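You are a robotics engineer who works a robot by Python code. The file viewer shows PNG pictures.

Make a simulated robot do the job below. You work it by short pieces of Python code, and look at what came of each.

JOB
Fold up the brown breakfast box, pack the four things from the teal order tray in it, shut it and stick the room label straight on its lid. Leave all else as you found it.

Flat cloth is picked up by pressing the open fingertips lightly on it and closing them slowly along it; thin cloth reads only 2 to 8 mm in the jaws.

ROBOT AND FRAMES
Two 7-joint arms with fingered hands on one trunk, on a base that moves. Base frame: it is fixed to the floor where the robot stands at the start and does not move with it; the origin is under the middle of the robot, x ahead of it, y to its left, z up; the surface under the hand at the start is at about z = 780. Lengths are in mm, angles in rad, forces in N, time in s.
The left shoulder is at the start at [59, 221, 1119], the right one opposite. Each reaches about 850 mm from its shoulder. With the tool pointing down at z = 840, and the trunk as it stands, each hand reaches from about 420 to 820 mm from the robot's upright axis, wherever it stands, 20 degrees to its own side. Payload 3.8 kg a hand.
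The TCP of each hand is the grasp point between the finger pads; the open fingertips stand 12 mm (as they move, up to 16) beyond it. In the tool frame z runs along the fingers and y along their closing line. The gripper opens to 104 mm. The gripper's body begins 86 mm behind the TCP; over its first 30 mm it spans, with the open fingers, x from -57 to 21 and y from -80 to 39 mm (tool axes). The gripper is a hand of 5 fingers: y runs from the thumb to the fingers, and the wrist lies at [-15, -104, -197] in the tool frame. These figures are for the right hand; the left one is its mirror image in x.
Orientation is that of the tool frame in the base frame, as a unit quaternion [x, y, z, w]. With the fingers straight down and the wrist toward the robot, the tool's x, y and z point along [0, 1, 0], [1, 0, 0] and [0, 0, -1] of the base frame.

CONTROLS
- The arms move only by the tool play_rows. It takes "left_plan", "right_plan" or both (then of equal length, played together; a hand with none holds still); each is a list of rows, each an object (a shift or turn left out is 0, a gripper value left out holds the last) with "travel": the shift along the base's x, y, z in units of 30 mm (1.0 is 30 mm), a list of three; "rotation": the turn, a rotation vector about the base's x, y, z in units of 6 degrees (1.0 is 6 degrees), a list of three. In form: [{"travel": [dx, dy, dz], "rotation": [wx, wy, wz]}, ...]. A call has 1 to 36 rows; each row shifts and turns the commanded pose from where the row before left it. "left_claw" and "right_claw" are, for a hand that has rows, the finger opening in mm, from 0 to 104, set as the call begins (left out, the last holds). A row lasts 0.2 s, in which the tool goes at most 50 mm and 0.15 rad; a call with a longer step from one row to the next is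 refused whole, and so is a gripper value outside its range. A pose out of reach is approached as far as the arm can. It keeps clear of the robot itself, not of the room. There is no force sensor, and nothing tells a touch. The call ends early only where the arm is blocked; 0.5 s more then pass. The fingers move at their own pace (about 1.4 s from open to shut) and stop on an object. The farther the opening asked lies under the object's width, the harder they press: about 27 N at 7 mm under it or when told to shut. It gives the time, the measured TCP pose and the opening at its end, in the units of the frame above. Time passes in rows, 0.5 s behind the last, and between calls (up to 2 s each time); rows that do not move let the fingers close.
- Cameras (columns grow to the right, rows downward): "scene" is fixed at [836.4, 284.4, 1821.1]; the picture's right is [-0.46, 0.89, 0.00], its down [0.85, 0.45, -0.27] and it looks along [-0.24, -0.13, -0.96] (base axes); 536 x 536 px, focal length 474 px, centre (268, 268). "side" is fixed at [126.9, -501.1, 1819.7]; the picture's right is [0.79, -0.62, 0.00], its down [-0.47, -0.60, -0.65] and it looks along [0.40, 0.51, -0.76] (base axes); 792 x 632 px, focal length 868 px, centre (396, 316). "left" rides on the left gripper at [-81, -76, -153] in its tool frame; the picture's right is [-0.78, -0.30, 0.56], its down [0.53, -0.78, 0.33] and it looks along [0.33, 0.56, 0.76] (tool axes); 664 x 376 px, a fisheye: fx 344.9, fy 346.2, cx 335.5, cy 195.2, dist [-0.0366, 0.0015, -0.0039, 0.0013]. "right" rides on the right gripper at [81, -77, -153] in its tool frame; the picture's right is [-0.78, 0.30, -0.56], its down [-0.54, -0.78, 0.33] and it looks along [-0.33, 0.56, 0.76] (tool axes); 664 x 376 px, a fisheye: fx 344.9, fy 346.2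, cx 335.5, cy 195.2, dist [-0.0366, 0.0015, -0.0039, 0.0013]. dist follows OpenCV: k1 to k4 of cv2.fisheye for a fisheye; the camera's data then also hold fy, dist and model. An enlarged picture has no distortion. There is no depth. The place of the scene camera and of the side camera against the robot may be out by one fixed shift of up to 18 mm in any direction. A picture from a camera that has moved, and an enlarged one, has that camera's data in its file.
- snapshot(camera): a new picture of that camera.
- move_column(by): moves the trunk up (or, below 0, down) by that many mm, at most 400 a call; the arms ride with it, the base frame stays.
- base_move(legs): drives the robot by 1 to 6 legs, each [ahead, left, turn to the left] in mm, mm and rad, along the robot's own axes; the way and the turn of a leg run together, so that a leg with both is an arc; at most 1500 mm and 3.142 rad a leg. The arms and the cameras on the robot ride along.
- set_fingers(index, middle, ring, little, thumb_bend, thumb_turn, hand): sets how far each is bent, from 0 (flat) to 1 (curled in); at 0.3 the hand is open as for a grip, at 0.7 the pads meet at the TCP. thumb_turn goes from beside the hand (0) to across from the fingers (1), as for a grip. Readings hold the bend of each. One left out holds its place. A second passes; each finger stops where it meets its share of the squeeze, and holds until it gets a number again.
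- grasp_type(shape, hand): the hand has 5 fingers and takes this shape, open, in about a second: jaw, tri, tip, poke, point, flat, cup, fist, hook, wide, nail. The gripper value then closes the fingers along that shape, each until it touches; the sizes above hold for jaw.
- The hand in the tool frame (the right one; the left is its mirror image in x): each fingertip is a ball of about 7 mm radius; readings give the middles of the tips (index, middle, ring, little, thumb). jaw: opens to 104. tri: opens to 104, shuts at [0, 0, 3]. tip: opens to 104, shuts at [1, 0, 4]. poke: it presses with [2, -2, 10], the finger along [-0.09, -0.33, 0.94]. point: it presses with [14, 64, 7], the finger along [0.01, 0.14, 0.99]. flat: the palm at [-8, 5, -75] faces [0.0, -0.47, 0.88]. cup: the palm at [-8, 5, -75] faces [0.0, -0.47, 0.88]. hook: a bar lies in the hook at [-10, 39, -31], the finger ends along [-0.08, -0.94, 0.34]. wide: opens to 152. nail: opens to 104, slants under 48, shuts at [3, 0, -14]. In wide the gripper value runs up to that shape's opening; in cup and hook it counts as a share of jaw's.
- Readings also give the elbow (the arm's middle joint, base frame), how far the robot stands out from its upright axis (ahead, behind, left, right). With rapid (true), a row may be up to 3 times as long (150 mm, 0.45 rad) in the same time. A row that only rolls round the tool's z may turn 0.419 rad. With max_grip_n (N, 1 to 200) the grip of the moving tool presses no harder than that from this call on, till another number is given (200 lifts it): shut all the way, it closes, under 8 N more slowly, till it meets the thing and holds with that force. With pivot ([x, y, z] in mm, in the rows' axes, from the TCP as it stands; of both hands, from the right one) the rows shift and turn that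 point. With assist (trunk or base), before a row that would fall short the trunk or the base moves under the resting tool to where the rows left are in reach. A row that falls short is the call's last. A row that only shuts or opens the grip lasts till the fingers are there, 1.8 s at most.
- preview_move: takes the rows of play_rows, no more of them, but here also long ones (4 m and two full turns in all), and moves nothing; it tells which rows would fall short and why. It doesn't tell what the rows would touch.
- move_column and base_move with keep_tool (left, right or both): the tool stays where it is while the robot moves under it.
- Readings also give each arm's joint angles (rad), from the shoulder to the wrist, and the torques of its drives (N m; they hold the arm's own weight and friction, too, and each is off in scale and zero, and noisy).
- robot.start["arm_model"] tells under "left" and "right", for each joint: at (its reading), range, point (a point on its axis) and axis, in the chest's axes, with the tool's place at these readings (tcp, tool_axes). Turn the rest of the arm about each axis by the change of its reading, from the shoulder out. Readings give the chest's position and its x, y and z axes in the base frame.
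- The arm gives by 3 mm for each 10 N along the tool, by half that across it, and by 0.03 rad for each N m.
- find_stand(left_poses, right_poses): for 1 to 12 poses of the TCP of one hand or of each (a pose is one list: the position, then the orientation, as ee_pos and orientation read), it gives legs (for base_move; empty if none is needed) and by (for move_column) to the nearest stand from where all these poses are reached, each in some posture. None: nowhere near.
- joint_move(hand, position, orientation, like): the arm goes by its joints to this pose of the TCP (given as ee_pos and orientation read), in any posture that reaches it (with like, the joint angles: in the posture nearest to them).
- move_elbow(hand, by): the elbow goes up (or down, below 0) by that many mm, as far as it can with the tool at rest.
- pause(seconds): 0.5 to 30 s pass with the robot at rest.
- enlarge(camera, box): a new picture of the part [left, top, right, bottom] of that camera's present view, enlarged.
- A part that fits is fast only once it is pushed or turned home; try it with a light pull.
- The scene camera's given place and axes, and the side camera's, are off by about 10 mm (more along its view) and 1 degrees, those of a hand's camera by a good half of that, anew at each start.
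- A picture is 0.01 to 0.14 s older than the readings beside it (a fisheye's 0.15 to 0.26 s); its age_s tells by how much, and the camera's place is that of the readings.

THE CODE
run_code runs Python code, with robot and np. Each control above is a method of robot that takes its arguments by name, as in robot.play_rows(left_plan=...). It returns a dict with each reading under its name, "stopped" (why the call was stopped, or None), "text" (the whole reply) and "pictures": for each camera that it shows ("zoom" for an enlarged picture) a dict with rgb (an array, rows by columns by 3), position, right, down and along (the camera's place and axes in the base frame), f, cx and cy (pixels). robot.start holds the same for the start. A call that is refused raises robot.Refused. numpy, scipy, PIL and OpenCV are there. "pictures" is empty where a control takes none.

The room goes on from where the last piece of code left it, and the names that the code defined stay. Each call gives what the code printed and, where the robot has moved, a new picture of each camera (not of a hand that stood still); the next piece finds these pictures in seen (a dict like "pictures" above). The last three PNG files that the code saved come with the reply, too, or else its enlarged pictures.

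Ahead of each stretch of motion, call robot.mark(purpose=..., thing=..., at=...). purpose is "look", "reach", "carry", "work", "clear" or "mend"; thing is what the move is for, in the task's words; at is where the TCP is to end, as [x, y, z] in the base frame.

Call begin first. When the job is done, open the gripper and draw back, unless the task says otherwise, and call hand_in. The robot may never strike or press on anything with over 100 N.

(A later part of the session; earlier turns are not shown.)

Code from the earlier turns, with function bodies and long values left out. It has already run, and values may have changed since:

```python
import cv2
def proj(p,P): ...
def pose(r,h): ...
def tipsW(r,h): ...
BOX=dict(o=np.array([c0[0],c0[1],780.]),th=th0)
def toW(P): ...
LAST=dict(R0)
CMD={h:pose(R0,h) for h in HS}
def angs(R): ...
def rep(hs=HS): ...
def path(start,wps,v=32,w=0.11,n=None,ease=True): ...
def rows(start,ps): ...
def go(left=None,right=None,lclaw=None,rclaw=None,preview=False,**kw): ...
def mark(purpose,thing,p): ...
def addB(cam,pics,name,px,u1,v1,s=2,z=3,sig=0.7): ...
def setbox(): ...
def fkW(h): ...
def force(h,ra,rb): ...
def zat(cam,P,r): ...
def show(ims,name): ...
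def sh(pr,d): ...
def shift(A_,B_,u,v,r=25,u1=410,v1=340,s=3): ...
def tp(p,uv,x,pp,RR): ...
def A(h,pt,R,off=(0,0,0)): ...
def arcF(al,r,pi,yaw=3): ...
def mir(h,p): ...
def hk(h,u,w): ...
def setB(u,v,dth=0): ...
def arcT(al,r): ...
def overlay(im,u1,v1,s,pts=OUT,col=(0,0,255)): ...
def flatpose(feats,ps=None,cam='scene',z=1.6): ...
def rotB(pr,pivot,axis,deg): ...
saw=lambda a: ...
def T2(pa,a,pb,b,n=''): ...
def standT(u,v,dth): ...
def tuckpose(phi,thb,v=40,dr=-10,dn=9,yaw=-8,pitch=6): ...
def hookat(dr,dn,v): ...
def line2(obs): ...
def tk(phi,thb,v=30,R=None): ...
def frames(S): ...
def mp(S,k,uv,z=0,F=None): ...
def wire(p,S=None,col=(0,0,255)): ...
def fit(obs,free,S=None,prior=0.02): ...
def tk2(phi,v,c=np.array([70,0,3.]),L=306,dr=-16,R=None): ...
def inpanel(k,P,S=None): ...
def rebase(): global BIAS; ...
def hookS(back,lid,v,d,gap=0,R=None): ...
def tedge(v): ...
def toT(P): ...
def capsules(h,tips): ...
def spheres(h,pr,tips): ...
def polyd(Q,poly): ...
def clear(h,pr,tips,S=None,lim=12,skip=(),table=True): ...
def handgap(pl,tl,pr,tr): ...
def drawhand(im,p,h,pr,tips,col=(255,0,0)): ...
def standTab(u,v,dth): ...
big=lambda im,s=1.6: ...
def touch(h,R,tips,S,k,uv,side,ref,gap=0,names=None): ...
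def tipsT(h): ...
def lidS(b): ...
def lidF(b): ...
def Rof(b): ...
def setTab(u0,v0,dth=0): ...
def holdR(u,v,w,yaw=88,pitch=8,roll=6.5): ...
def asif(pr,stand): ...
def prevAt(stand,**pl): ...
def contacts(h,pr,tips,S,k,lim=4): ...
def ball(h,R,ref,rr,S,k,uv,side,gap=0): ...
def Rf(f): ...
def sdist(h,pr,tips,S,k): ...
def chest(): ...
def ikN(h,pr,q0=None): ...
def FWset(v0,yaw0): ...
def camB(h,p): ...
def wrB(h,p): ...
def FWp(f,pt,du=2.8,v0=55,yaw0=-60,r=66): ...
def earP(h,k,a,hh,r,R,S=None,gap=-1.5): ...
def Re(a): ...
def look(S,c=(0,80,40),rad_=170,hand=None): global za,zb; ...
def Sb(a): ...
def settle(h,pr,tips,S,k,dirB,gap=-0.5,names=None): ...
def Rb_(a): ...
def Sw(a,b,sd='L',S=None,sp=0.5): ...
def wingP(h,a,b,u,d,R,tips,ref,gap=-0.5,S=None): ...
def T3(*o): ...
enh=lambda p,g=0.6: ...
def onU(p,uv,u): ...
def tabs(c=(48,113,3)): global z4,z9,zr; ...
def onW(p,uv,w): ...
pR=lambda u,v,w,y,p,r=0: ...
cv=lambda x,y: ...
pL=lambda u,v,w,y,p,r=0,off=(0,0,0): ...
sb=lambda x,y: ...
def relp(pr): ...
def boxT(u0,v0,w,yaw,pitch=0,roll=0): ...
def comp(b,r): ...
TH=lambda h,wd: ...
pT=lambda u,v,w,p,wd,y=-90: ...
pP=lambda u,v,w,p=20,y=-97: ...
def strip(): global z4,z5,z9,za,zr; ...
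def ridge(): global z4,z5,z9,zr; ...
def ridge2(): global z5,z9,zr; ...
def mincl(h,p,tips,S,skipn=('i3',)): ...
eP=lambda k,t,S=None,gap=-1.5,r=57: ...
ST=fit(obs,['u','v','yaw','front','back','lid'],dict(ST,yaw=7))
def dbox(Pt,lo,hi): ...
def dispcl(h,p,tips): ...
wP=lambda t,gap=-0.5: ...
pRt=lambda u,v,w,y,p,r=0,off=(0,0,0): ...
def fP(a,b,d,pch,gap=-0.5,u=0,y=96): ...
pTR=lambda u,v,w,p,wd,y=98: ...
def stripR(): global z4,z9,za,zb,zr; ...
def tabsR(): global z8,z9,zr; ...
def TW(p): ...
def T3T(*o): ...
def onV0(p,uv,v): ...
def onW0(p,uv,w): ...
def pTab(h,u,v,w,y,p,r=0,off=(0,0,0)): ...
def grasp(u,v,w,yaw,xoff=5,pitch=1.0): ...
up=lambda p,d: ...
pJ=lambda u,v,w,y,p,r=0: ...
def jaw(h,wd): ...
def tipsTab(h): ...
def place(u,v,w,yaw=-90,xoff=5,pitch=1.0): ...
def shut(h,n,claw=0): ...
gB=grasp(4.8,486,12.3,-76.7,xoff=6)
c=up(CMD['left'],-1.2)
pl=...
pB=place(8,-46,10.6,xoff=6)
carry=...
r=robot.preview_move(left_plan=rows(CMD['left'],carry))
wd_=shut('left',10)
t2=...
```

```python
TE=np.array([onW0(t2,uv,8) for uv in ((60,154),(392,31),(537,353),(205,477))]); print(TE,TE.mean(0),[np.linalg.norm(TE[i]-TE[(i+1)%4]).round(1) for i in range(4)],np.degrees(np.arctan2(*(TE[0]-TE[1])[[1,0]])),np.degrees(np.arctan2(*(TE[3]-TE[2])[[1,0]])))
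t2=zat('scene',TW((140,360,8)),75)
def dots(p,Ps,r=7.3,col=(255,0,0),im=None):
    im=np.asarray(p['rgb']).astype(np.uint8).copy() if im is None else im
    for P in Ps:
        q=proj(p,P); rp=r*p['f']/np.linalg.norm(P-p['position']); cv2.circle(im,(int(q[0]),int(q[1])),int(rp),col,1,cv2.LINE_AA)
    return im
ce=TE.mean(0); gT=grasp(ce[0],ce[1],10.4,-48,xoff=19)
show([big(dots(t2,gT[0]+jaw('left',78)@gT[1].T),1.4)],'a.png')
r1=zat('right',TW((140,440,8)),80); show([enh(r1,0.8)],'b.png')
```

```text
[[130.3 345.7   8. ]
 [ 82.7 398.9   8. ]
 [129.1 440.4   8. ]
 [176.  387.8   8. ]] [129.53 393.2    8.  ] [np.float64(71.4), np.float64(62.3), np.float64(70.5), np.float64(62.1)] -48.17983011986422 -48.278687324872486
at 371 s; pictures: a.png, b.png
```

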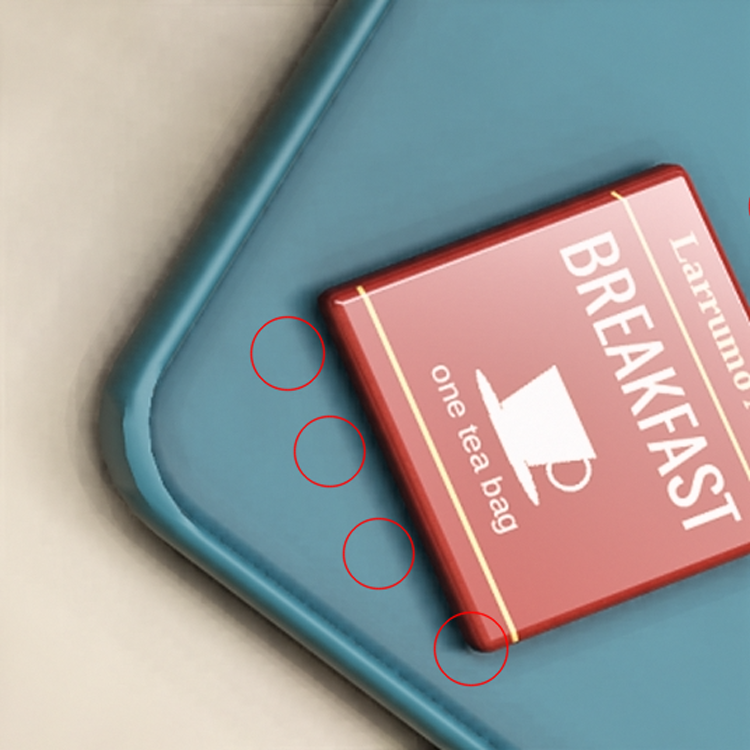

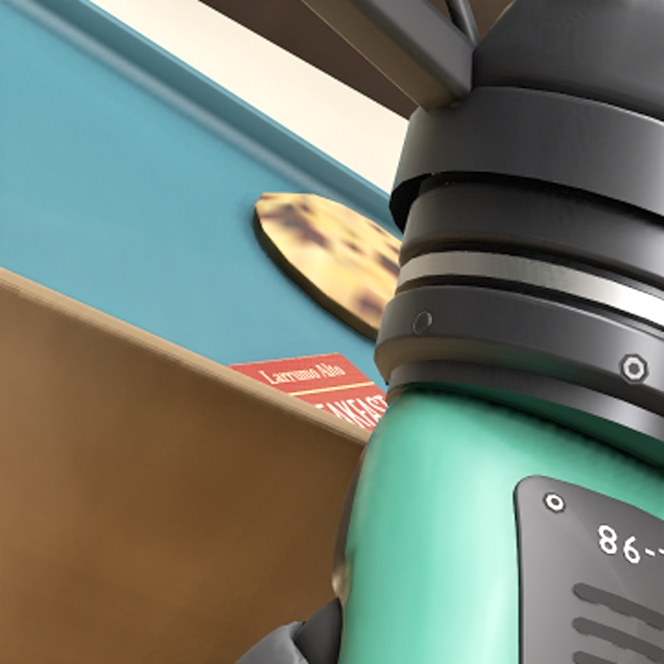

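```python
gT=grasp(ce[0],ce[1],10.4,-48.2,xoff=16)
c=CMD['left']
pl=[sh(c,[0,0,2]),sh(c,[0,3,8])]+path(sh(c,[0,3,8]),[sh(c,[0,10,55]),place(0,20,118,-88,6),pTab('left',-12,300,122,-76,1,0,(10,0,4)),pTab('left',70,395,92,-58,1,0,(16,0,4)),up(gT,26)],v=38,w=0.12)
print([clear('left',p,jaw('left',84),lim=12) for p in pl[1:]])
r=robot.preview_move(left_plan=rows(CMD['left'],pl+[gT])); print(len(pl),r['text'][:50])
if 'every row' in r['text']:
    mark('reach','tea bag',gT[0]); go(left=pl,lclaw=84); rep(['left']); print(tipsTab('left'),LAST['left_fingertips'])
    t2=zat('scene',TW((135,385,12)),70); t3=zat('left',TW((130,393,8)),65); za=zat('side',toW((-10,0,30)),110)
    show([big(t2['rgb'],1.3)],'a.png'); show([enh(t3,0.8)],'b.png'); show([za],'c.png')
```

```text
[{'inR:m1': 0, 'inR:m2': 1, 'ebR:m1': 4, 'inR:m3': 4, 'ebR:m2': 5, 'sideR:m1': 6, 'inR:r2': 6, 'sideR:m2': 7, 'inR:r3': 7, 'inR:r1': 7, 'ebR:m3': 8, 'inR:i2': 9, 'bot:t3': 10, 'bot:m3': 10, 'ebR:r2': 10, 'sideR:m3': 10, 'inR:i3': 10, 'bot:i3': 11, 'ebR:r3': 11, 'ebR:r1': 11, 'stripR:m1': 11, 'inR:i1': 11, 'lid:wrist': 12, 'table:t3': 12, 'table:m3': 12}, {'inR:m1': 0, 'inR:m2': 1, 'ebR:m1': 4, 'inR:m3': 4, 'ebR:m2': 5, 'sideR:m1': 6, 'inR:r2': 6, 'sideR:m2': 7, 'inR:r3': 7, 'ebR:m3': 8, 'inR:r1': 8, 'stripR:m1': 9, 'inR:i2': 9, 'ebR:r2': 10, 'sideR:m3': 10, 'inR:i3': 10, 'ebR:r3': 11, 'inR:i1': 11, 'lid:wrist': 12, 'ebR:r1': 12}, {'stripR:m1': 2, 'inR:m1': 2, 'stripR:m2': 3, 'inR:m2': 3, 'inR:m3': 5, 'ebR:m2': 7, 'inR:r2': 7, 'sideR:m1': 8, 'ebR:m3': 9, 'ebR:m1': 9, 'sideR:m2': 9, 'stripR:r1': 9, 'inR:r3': 9, 'inR:r1': 9, 'stripR:r2': 10, 'inR:i2': 10, 'ebR:r2': 11, 'sideR:m3': 11, 'lid:wrist': 12, 'tuck:wrist': 12, 'inR:i3': 12}, {'stripR:m2': 8, 'inR:m2': 8, 'inR:m3': 10, 'tuck:wrist': 11, 'stripR:m3': 12}, {},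 {}, {}, {}, {}, {}, {}, {}, {}, {}, {}, {}, {}, {}, {}]
20 every row is in reach
left fingertips at the last 
left tcp [135.1 277.4  41.2] ypr [-48.4   1.1   0. ] err [-1.4 -1.2  0.8] [-0.1 -0.1 -0.2] w 82.5 jaw q [ 0.85  0.53 -0.44  1.01 -1.96  1.18  2.24]
   tips [[162.8, 237.4, 38.1], [176.6, 247.9, 38.1], [187.9, 258.2, 42.8], [198.2, 269.7, 57.7], [102.0, 315.9, 36.5]]
[[143.8, 341.4, 38.1], [157.6, 351.9, 38.1], [168.9, 362.2, 42.8], [179.2, 373.7, 57.7], [83.0, 419.9, 36.5]] [[-5.9, 48.2, 4.0], [11.4, 49.6, 4.1], [26.7, 49.5, -0.6], [42.1, 48.0, -15.5], [0.8, -50.8, 3.7]]
at 375 s; pictures: scene, left, side, a.png, b.png, c.png
```

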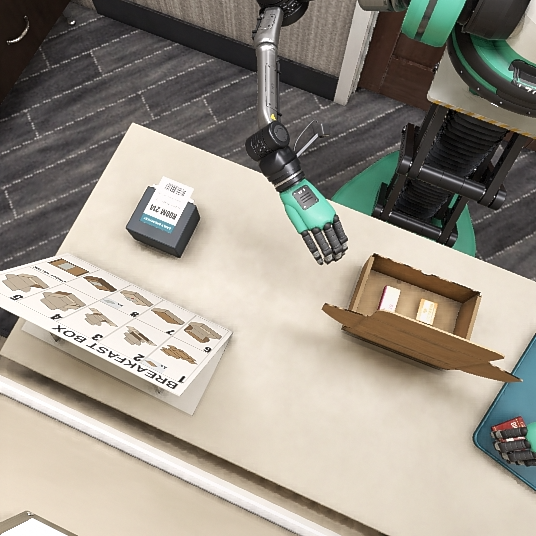

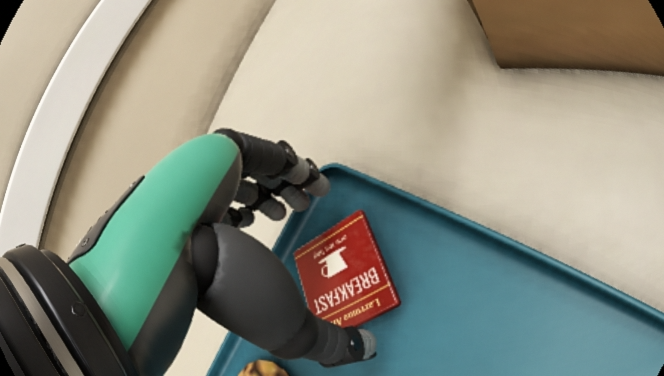

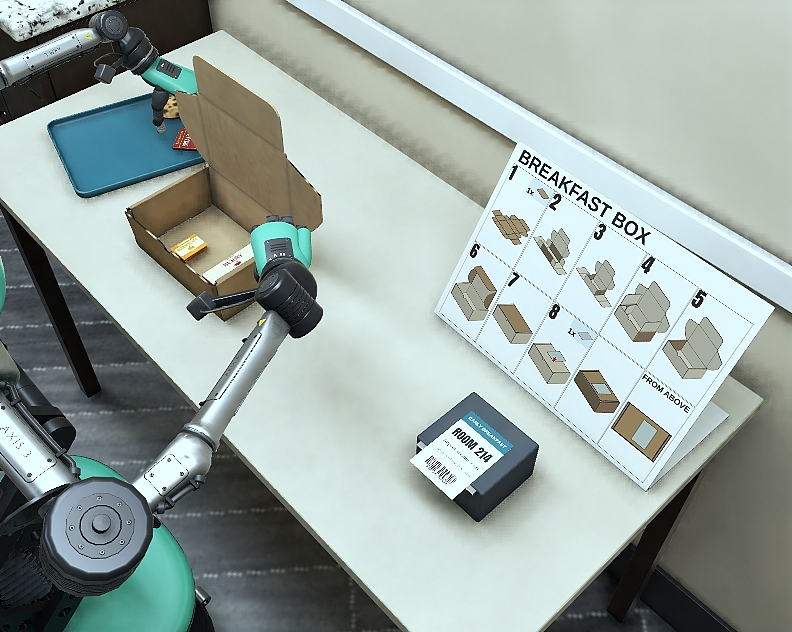

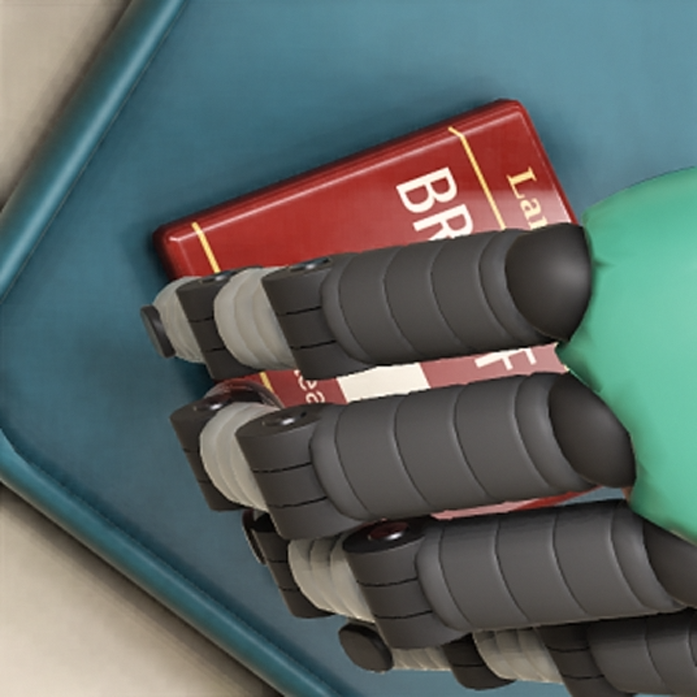

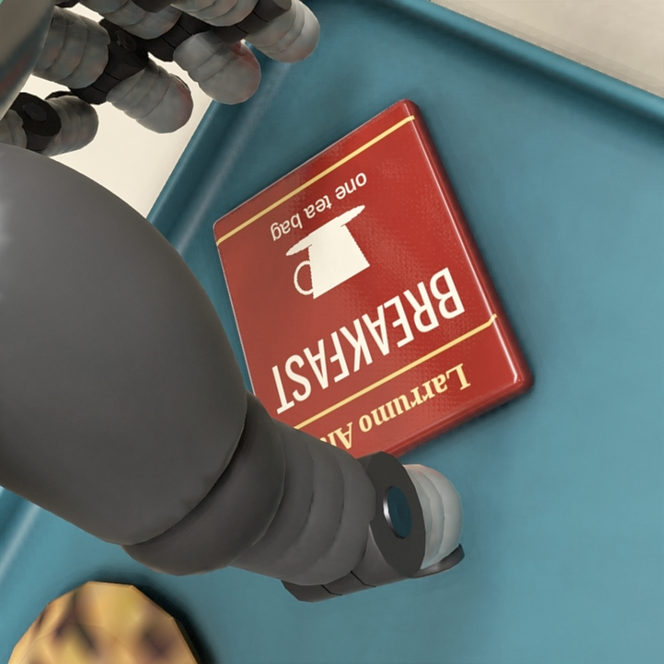

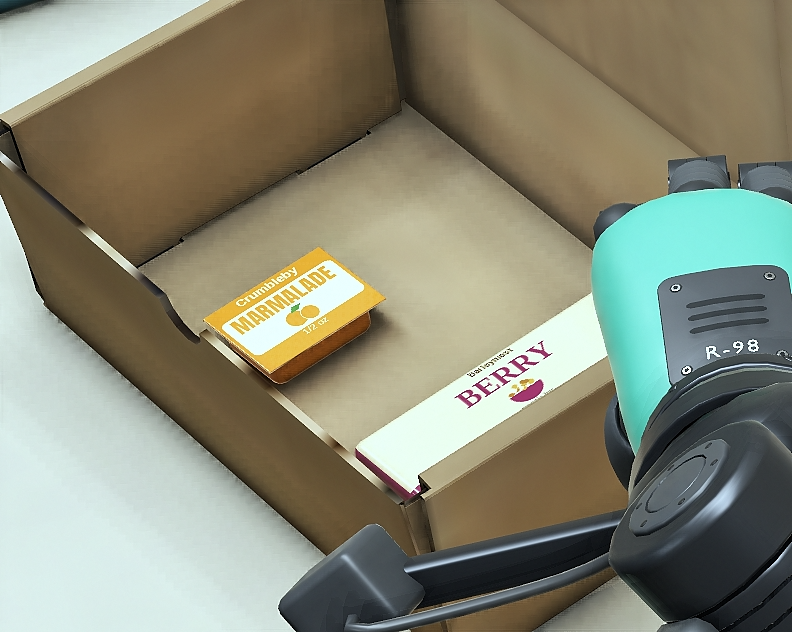

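```python
print(T3T((t3,(413,118)),(t2,(197/1.3,224/1.3))),T3T((t3,(497,316)),(t2,(452/1.3,130/1.3))))
print([onW0(t3,uv,8) for uv in ((408,99),(533,378),(213,224))])
tp=gT[0]+np.array(LAST['left_fingertips'])@gT[1].T
show([dots(t3,tp)],'b.png')
```

```text
(array([124.9, 350.5,   9.1]), 1.8) (array([ 92.3, 386.8,   8.9]), 2.1)
[array([127.1, 344.9,   8. ]), array([ 80.8, 394.1,   8. ]), array([172.5, 384.7,   8. ])]
at 375 s; pictures: b.png
```

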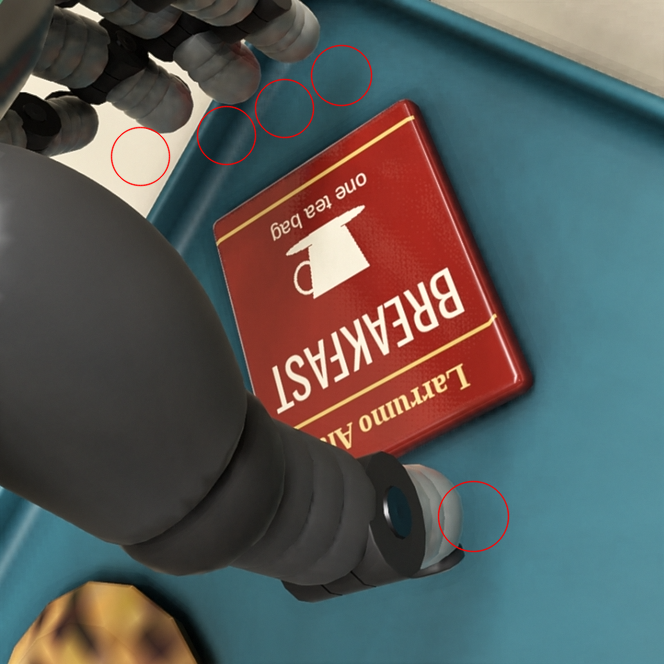

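```python
gT=grasp(ce[0]-1.8,ce[1]-1.8,9.4,-48.2,xoff=16,pitch=0.3)
go(left=path(CMD['left'],[gT],n=4)); rep(['left']); print(tipsTab('left'))
wd_=shut('left',9); print(wd_,LAST['left_fingertips']); print(tipsTab('left'))
t3=zat('left',TW((130,393,8)),65); show([enh(t3,0.8)],'b.png')
```

```text
left tcp [133.  276.3  15.3] ypr [-48.4   0.9   0.3] err [-1.8 -0.5  1.9] [-0.2 -0.6 -0.2] w 82.4 jaw q [ 0.84  0.51 -0.45  0.95 -1.96  1.13  2.2 ]
   tips [[160.7, 236.3, 12.0], [174.5, 246.7, 12.0], [185.8, 257.0, 16.8], [196.2, 268.5, 31.7], [99.9, 314.7, 10.8]]
[[141.7, 340.3, 12.0], [155.5, 350.7, 12.0], [166.8, 361.0, 16.8], [177.2, 372.5, 31.7], [80.9, 418.7, 10.8]]
70.2 [[-5.8, 40.1, 4.7], [11.1, 40.4, 4.1], [26.9, 37.9, 0.1], [42.3, 35.2, -11.3], [-0.1, -44.4, 2.9]]
[[137.1, 346.0, 12.4], [149.9, 357.0, 13.0], [160.1, 369.5, 16.9], [169.7, 381.8, 28.3], [85.2, 413.0, 13.4]]
at 378 s; pictures: scene, left, side, b.png
```

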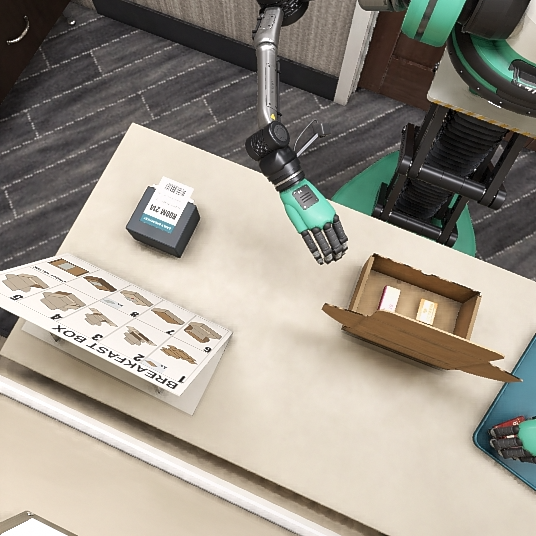

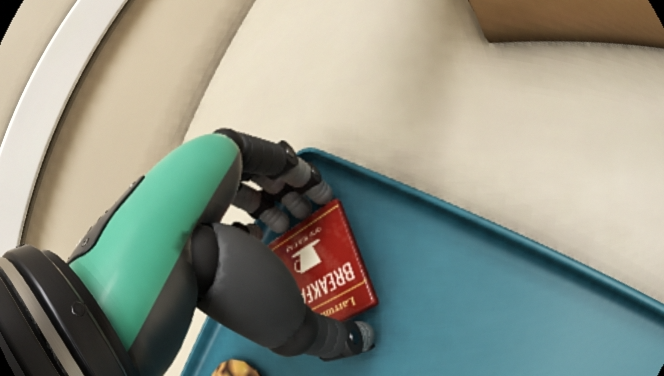

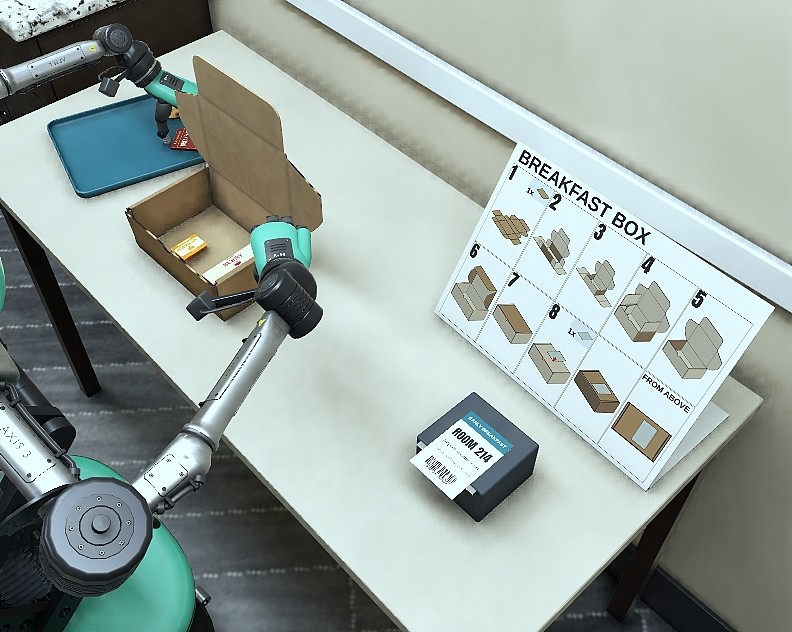

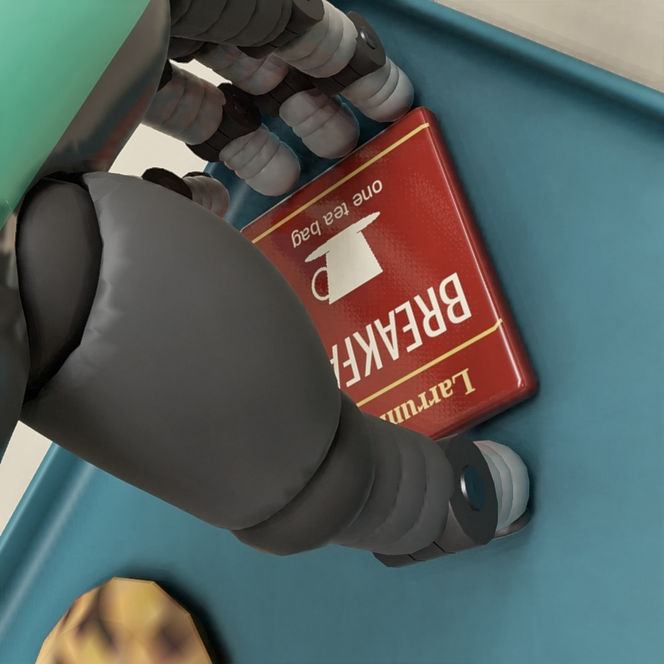

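```python
pTe=place(34,37,9.0,yaw=-88,xoff=16,pitch=0.3)
mark('carry','tea bag',pTe[0])
go(left=[up(gT,5),up(gT,11),up(gT,19),up(gT,28)]); print(LAST['left_gripper_width'],LAST['left_fingertips'])
t3=zat('left',TW((128,391,35)),65); t1=zat('side',TW((110,400,25)),60); show([enh(t3,0.8),t1],'b.png')
carry=path(CMD['left'],[pTab('left',70,395,92,-58,0.3,0,(16,0,4)),pTab('left',-2,300,122,-78,0.3,0,(16,0,4)),place(22,85,120,-87,16,0.3),up(pTe,70),up(pTe,22),pTe],v=32,w=0.1)
print([clear('left',p,jaw('left',70),lim=10) for p in carry],clear('left',pTe,jaw('left',82),lim=9))
```

```text
36.1 [[-6.5, 24.6, 4.1], [10.9, 26.8, 4.0], [27.3, 27.2, 0.5], [42.1, 25.5, -11.6], [-0.2, -25.1, 3.2]]
[{}, {}, {}, {}, {}, {}, {}, {}, {}, {}, {}, {}, {'lid:palm': 9}, {'lid:palm': 2, 'lid:l1': 8}, {'lid:palm': 1, 'lid:l1': 6, 'lid:l2': 10}, {'lid:palm': 1, 'lid:l1': 6, 'dustL:wrist': 6}, {'dustL:wrist': 0, 'lid:palm': 1, 'lid:l1': 7, 'back:l1': 9, 'back:l2': 10, 'lid:wrist': 10}, {'dustL:wrist': 0, 'lid:palm': 2, 'bot:i3': 4, 'bot:m3': 4, 'bot:t3': 5, 'table:m3': 5, 'table:t3': 6, 'table:i3': 6, 'lid:l1': 7, 'bot:r3': 8, 'back:l1': 8, 'back:l2': 9, 'back:l3': 10, 'lid:wrist': 10, 'table:r3': 10}, {'bot:i3': 0, 'bot:m3': 0, 'dustL:wrist': 0, 'bot:t3': 1, 'table:m3': 1, 'lid:palm': 2, 'table:t3': 2, 'table:i3': 2, 'bot:r3': 4, 'table:r3': 6, 'lid:l1': 7, 'back:l1': 8, 'back:l2': 8, 'back:l3': 9, 'back:palm': 9, 'lid:wrist': 10}] {'bot:m3': 0, 'dustL:wrist': 0, 'bot:t3': 1, 'bot:i3': 1, 'lid:palm': 2, 'table:i3': 2, 'table:m3': 2, 'table:t3': 3, 'bot:r3': 4, 'table:r3': 6, 'lid:l1': 7, 'back:l1': 8, 'back:l2': 8, 'back:palm': 9}
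at 380 s; pictures: scene, left, side, b.png
```

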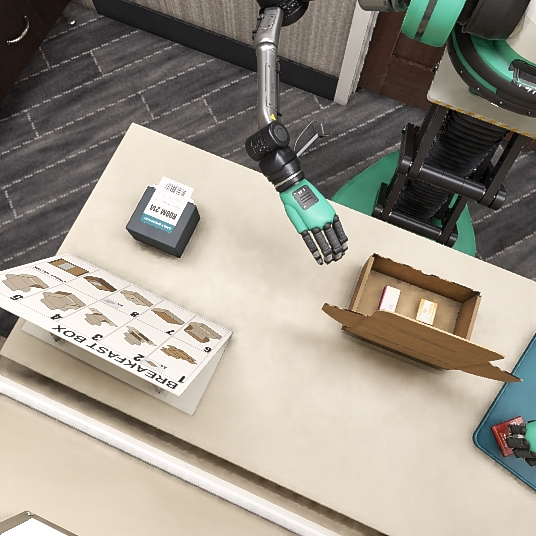

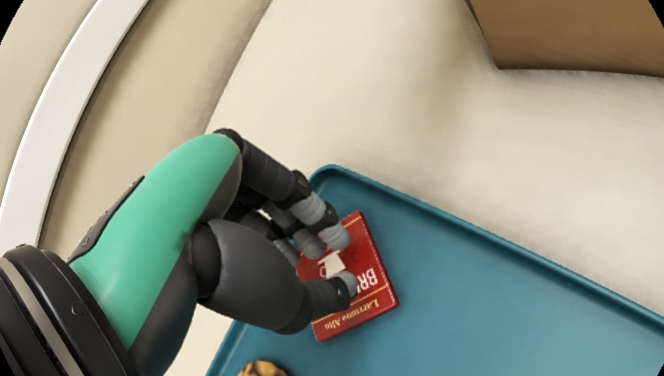

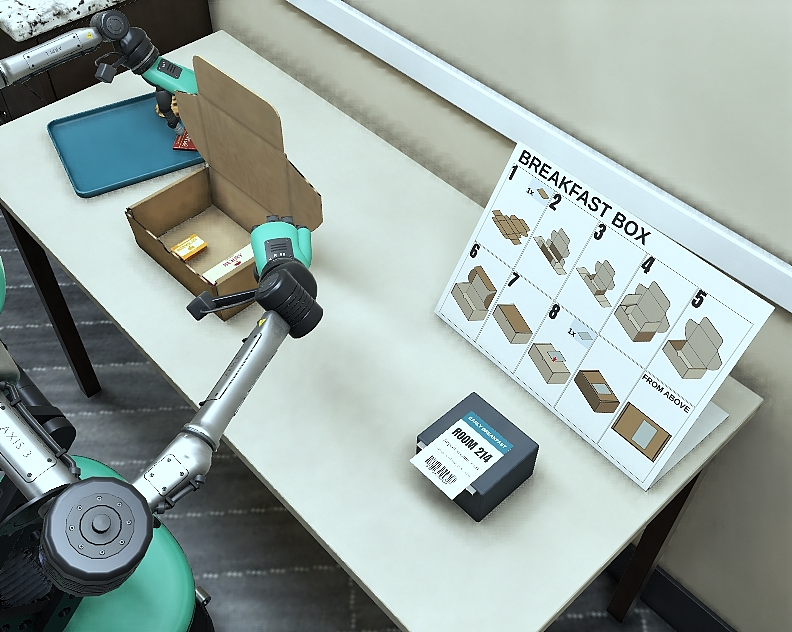

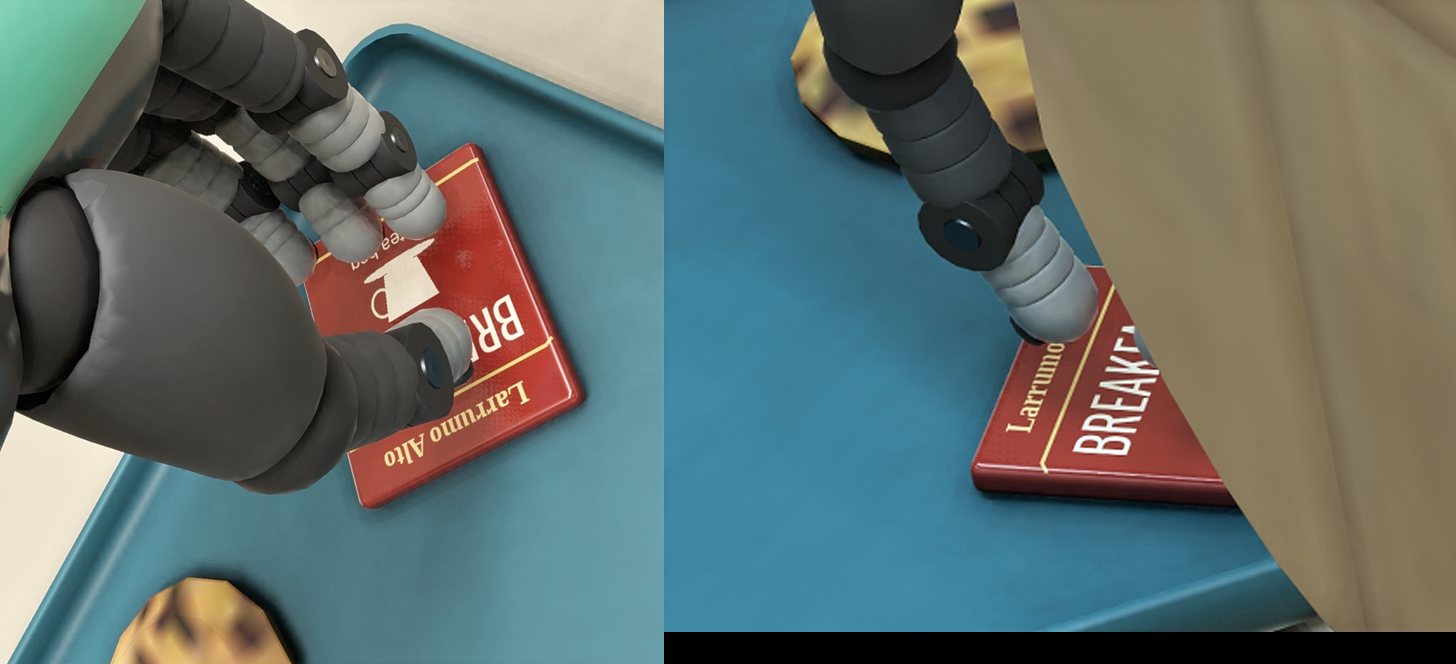

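```python
Q=np.array([onW0(t3,uv,8) for uv in ((472,142),(586,399),(363,510))]); ce2=(Q[0]+Q[2])/2; yw=np.degrees(np.arctan2(*(Q[0]-Q[1])[[1,0]])); print(Q,ce2,yw,np.linalg.norm(Q[0]-Q[1]),np.linalg.norm(Q[2]-Q[1]))
gT=grasp(ce2[0]+1.2,ce2[1]+0.7,5.6,yw,xoff=14,pitch=0.6)
mark('mend','tea bag',gT[0])
c=CMD['left']; go(left=[c,c,c]+path(c,[up(gT,6),gT],n=5),lclaw=81,max_grip_n=200); rep(['left']); print(tipsTab('left'))
t3=zat('left',TW((128,391,8)),65); t1=zat('side',TW((95,405,12)),40); show([enh(t3,0.8),t1],'b.png')
```

```text
[[127.5 344.7   8. ]
 [ 79.9 395.5   8. ]
 [126.3 436.7   8. ]] [126.9 390.7   8. ] -46.86262094930669 69.61609009417292 62.051591438092856
left tcp [134.9 276.6  15.6] ypr [-46.9   0.6   0.3] err [-1.9 -1.2  6. ] [ 0.2 -0.3 -0. ] w 82.4 jaw q [ 0.84  0.51 -0.46  0.95 -1.96  1.12  2.23]
   tips [[160.6, 239.9, 10.7], [174.5, 251.0, 12.2], [188.1, 259.7, 15.9], [197.6, 271.6, 31.0], [101.7, 311.7, 12.3]]
[[141.6, 343.9, 10.7], [155.5, 355.0, 12.2], [169.1, 363.7, 15.9], [178.6, 375.6, 31.0], [82.7, 415.7, 12.3]]
at 383 s; pictures: scene, left, side, b.png
```

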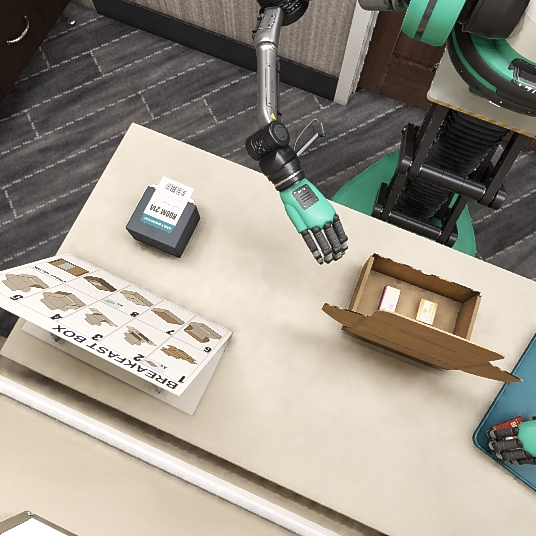

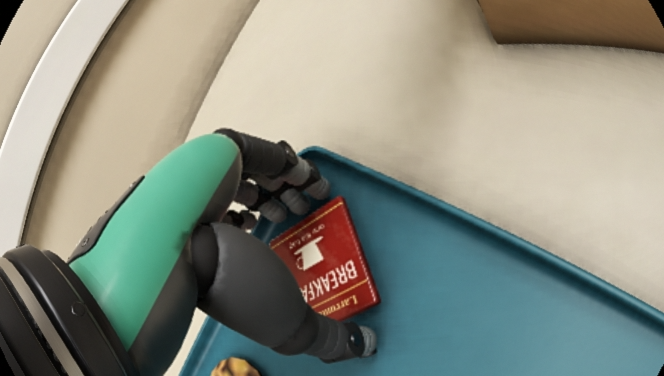

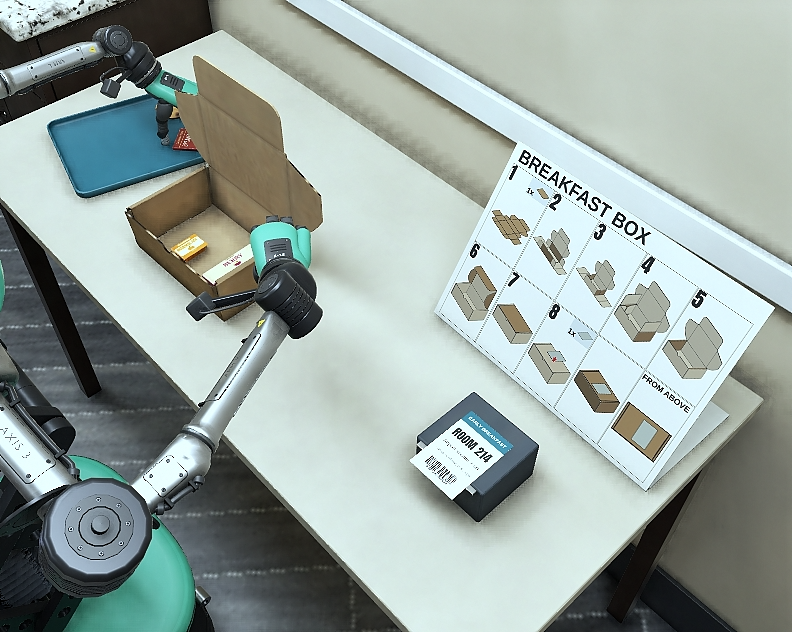

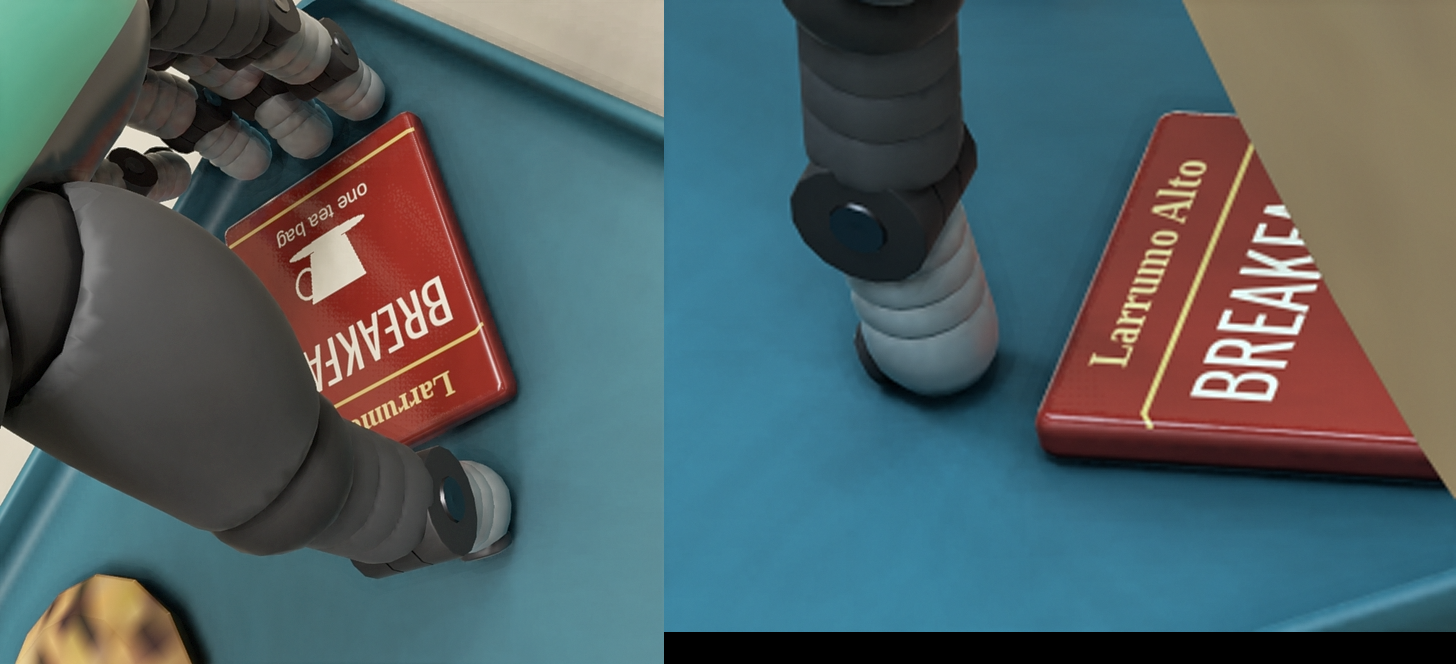

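```python
import inspect
print(LAST.keys() if hasattr(LAST,'keys') else LAST)
print(ST)
print(BOX)
r=robot.snapshot(camera='left')
r2=robot.snapshot(camera='scene')
r3=robot.snapshot(camera='side')
from PIL import Image
Image.fromarray(r['pictures']['left']['rgb']).save('/tmp/l.png')
Image.fromarray(r2['pictures']['scene']['rgb']).save('/tmp/s.png')
Image.fromarray(r3['pictures']['side']['rgb']).save('/tmp/d.png')
```

```text
dict_keys(['stopped', 'text', 'time_s', 'left_ee_pos', 'left_orientation', 'left_gripper_width', 'left_shape', 'left_bend', 'left_fingertips', 'left_joint angles', 'left_joint torques', 'left_elbow', 'right_ee_pos', 'right_orientation', 'right_gripper_width', 'right_shape', 'right_bend', 'right_fingertips', 'right_joint angles', 'right_joint torques', 'right_elbow', 'trunk travel left (down, up)', 'robot x, y, heading', 'stands out', 'chest position', 'chest axes', 'pictures', 'arm_model', "left joints allow a turn about the tool's z of", "right joints allow a turn about the tool's z of"])
{'u': 0, 'v': 0, 'w': 0, 'yaw': 0, 'pitch': 0, 'roll': 0, 'front': 85, 'back': 85.5, 'lid': 5.5, 'tuck': 0, 'efL': 90, 'ebL': 90, 'dustL': 0, 'sideL': 90, 'stripL': 85, 'inL': 95, 'efR': 90, 'ebR': 90, 'dustR': 0, 'sideR': 90, 'stripR': 90, 'inR': 90}
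{'o': array([557.52, 464.9 , 780.  ]), 'th': np.float64(0.07449023648119393)}
at 383 s; pictures: l.png, s.png, d.png
```

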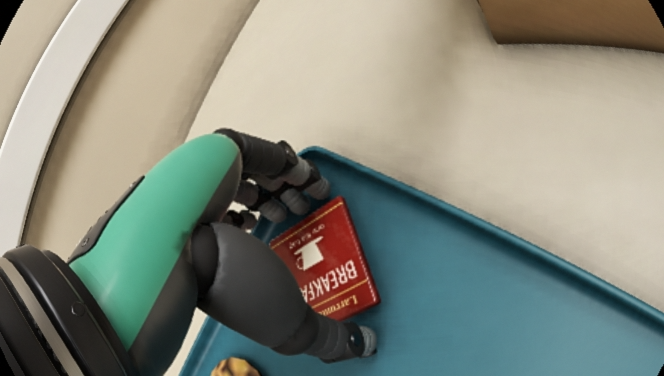

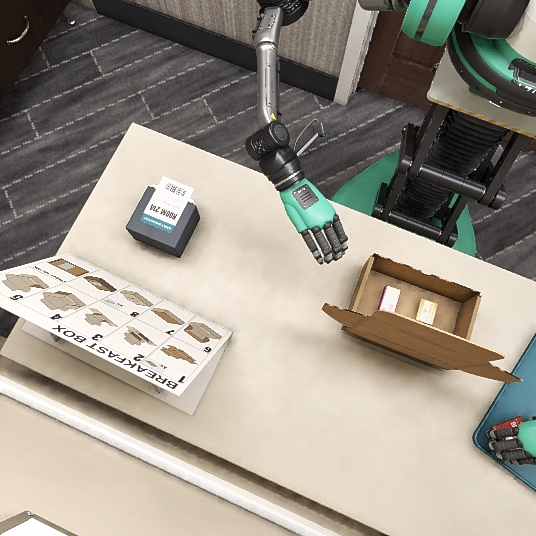

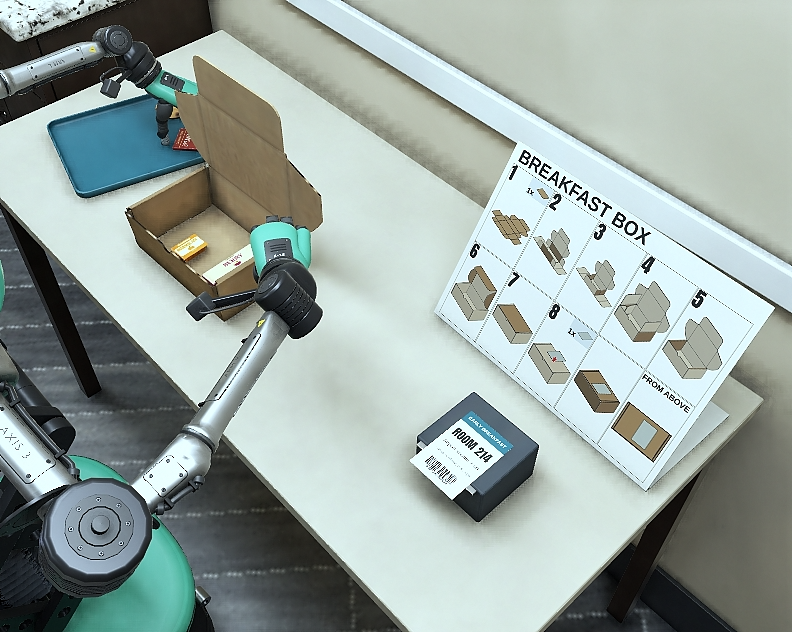

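```python
mark('reach','tea bag',CMD['left'][0])
print(tipsTab('left'))
print(shut('left',14))
rep(['left']); print(tipsTab('left'))
```

```text
[[141.6, 343.9, 10.7], [155.5, 355.0, 12.2], [169.1, 363.7, 15.9], [178.6, 375.6, 31.0], [82.7, 415.7, 12.3]]
72.7
left tcp [135.8 277.   16.4] ypr [-47.    0.3   0.2] err [-1.1 -0.9  6.8] [ 0.3  0.  -0.1] w 72.7 jaw q [ 0.85  0.51 -0.47  0.94 -1.97  1.12  2.23]
   tips [[158.4, 242.8, 11.4], [172.3, 254.5, 12.5], [182.8, 265.9, 16.5], [193.2, 277.2, 27.6], [108.5, 306.1, 12.8]]
[[139.4, 346.8, 11.4], [153.3, 358.5, 12.5], [163.8, 369.9, 16.5], [174.2, 381.2, 27.6], [89.5, 410.1, 12.8]]
at 384 s; pictures: scene, left, side
```

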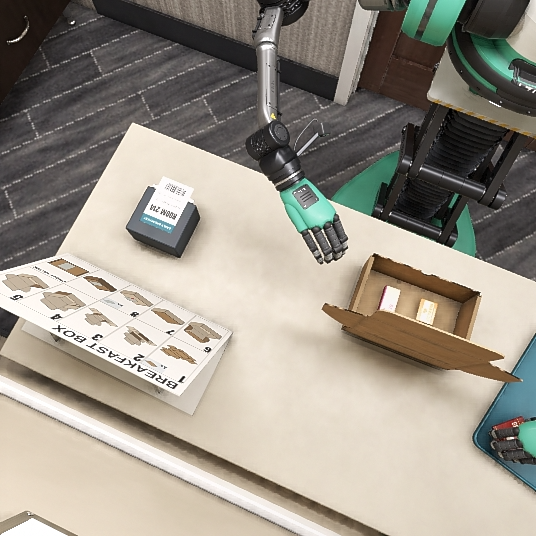

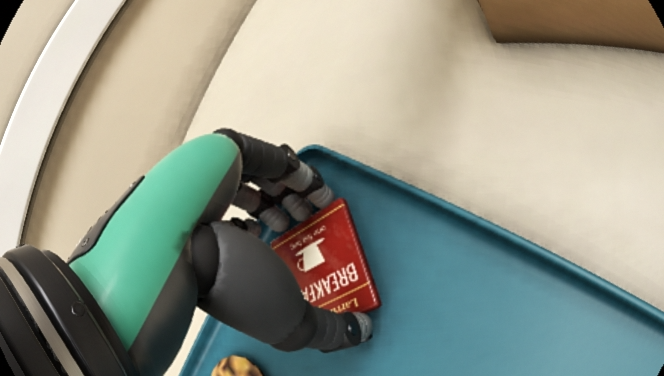

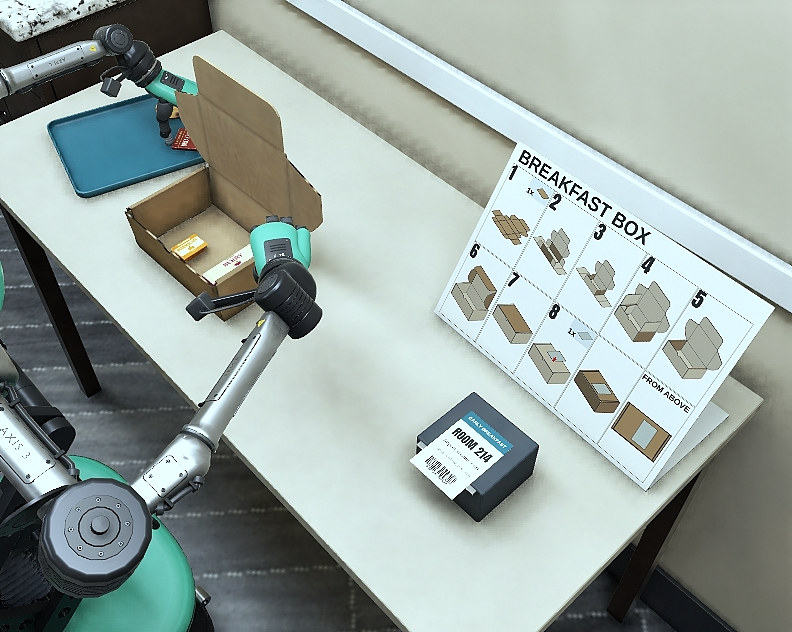

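```python
tw=tipsW(LAST,'left')
a=zat('left',tw[4],25); b=zat('left',tw[0],30); c=zat('side',tw[4],40)
```

```text
at 384 s; pictures: 911_zoom.png, 913_zoom.png, 914_zoom.png
```

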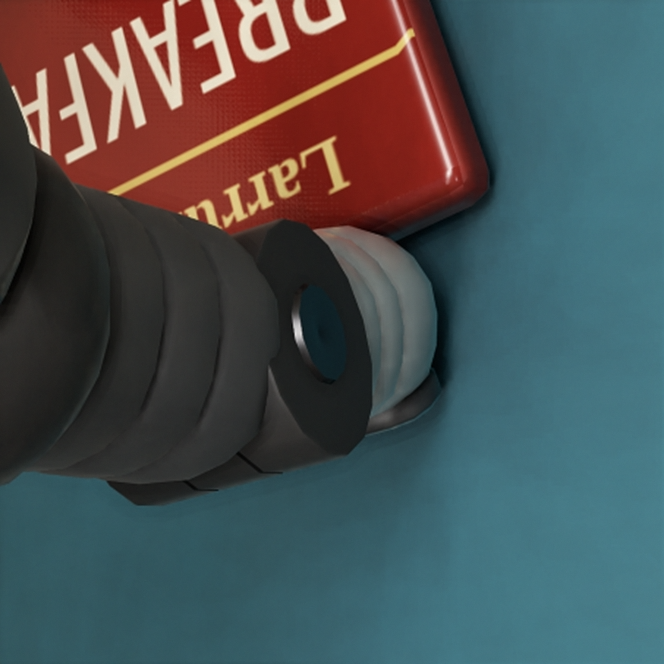

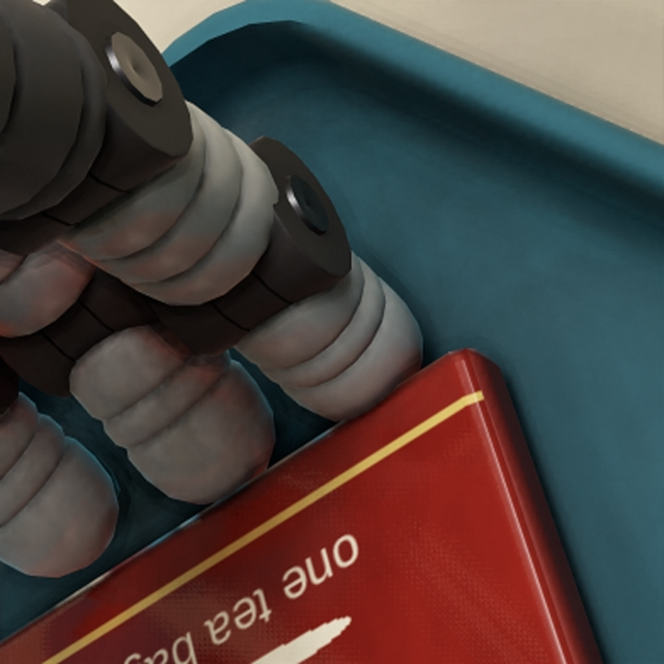

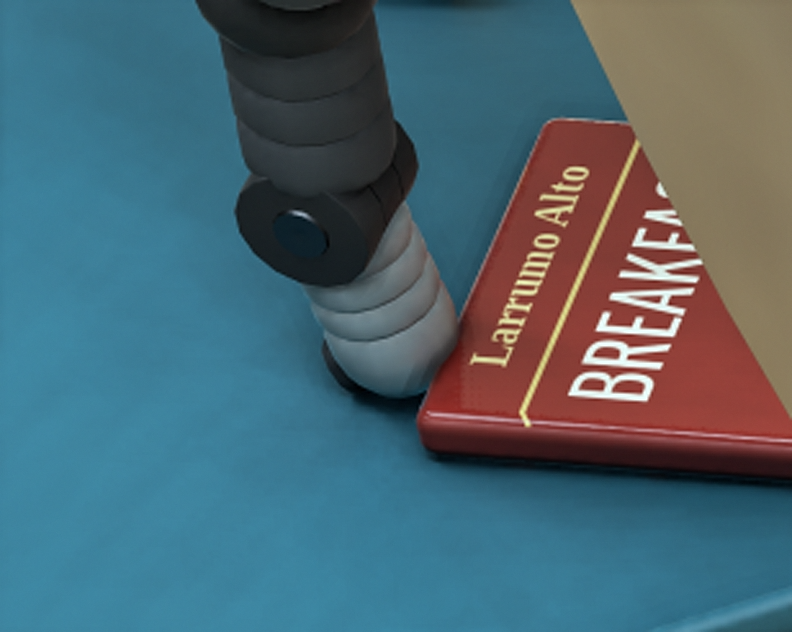

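```python
p0=CMD['left']
pl=[up(p0,d) for d in (3,6,10,15,22,30,38)]
mark('carry','tea bag',pl[-1][0])
go(left=pl)
rep(['left']); print(tipsTab('left'))
```

```text
left tcp [135.5 275.8  47.3] ypr [-47.    0.6   0.2] err [-1.4 -2.1 -0.3] [ 0.2 -0.2 -0.1] w 63.9 jaw q [ 0.85  0.53 -0.43  1.03 -1.99  1.19  2.29]
   tips [[157.4, 243.0, 43.9], [170.8, 254.7, 44.0], [179.6, 268.1, 47.2], [191.4, 279.4, 60.5], [108.3, 304.7, 43.8]]
[[138.4, 347.0, 43.9], [151.8, 358.7, 44.0], [160.6, 372.1, 47.2], [172.4, 383.4, 60.5], [89.3, 408.7, 43.8]]
at 386 s; pictures: scene, left, side
```

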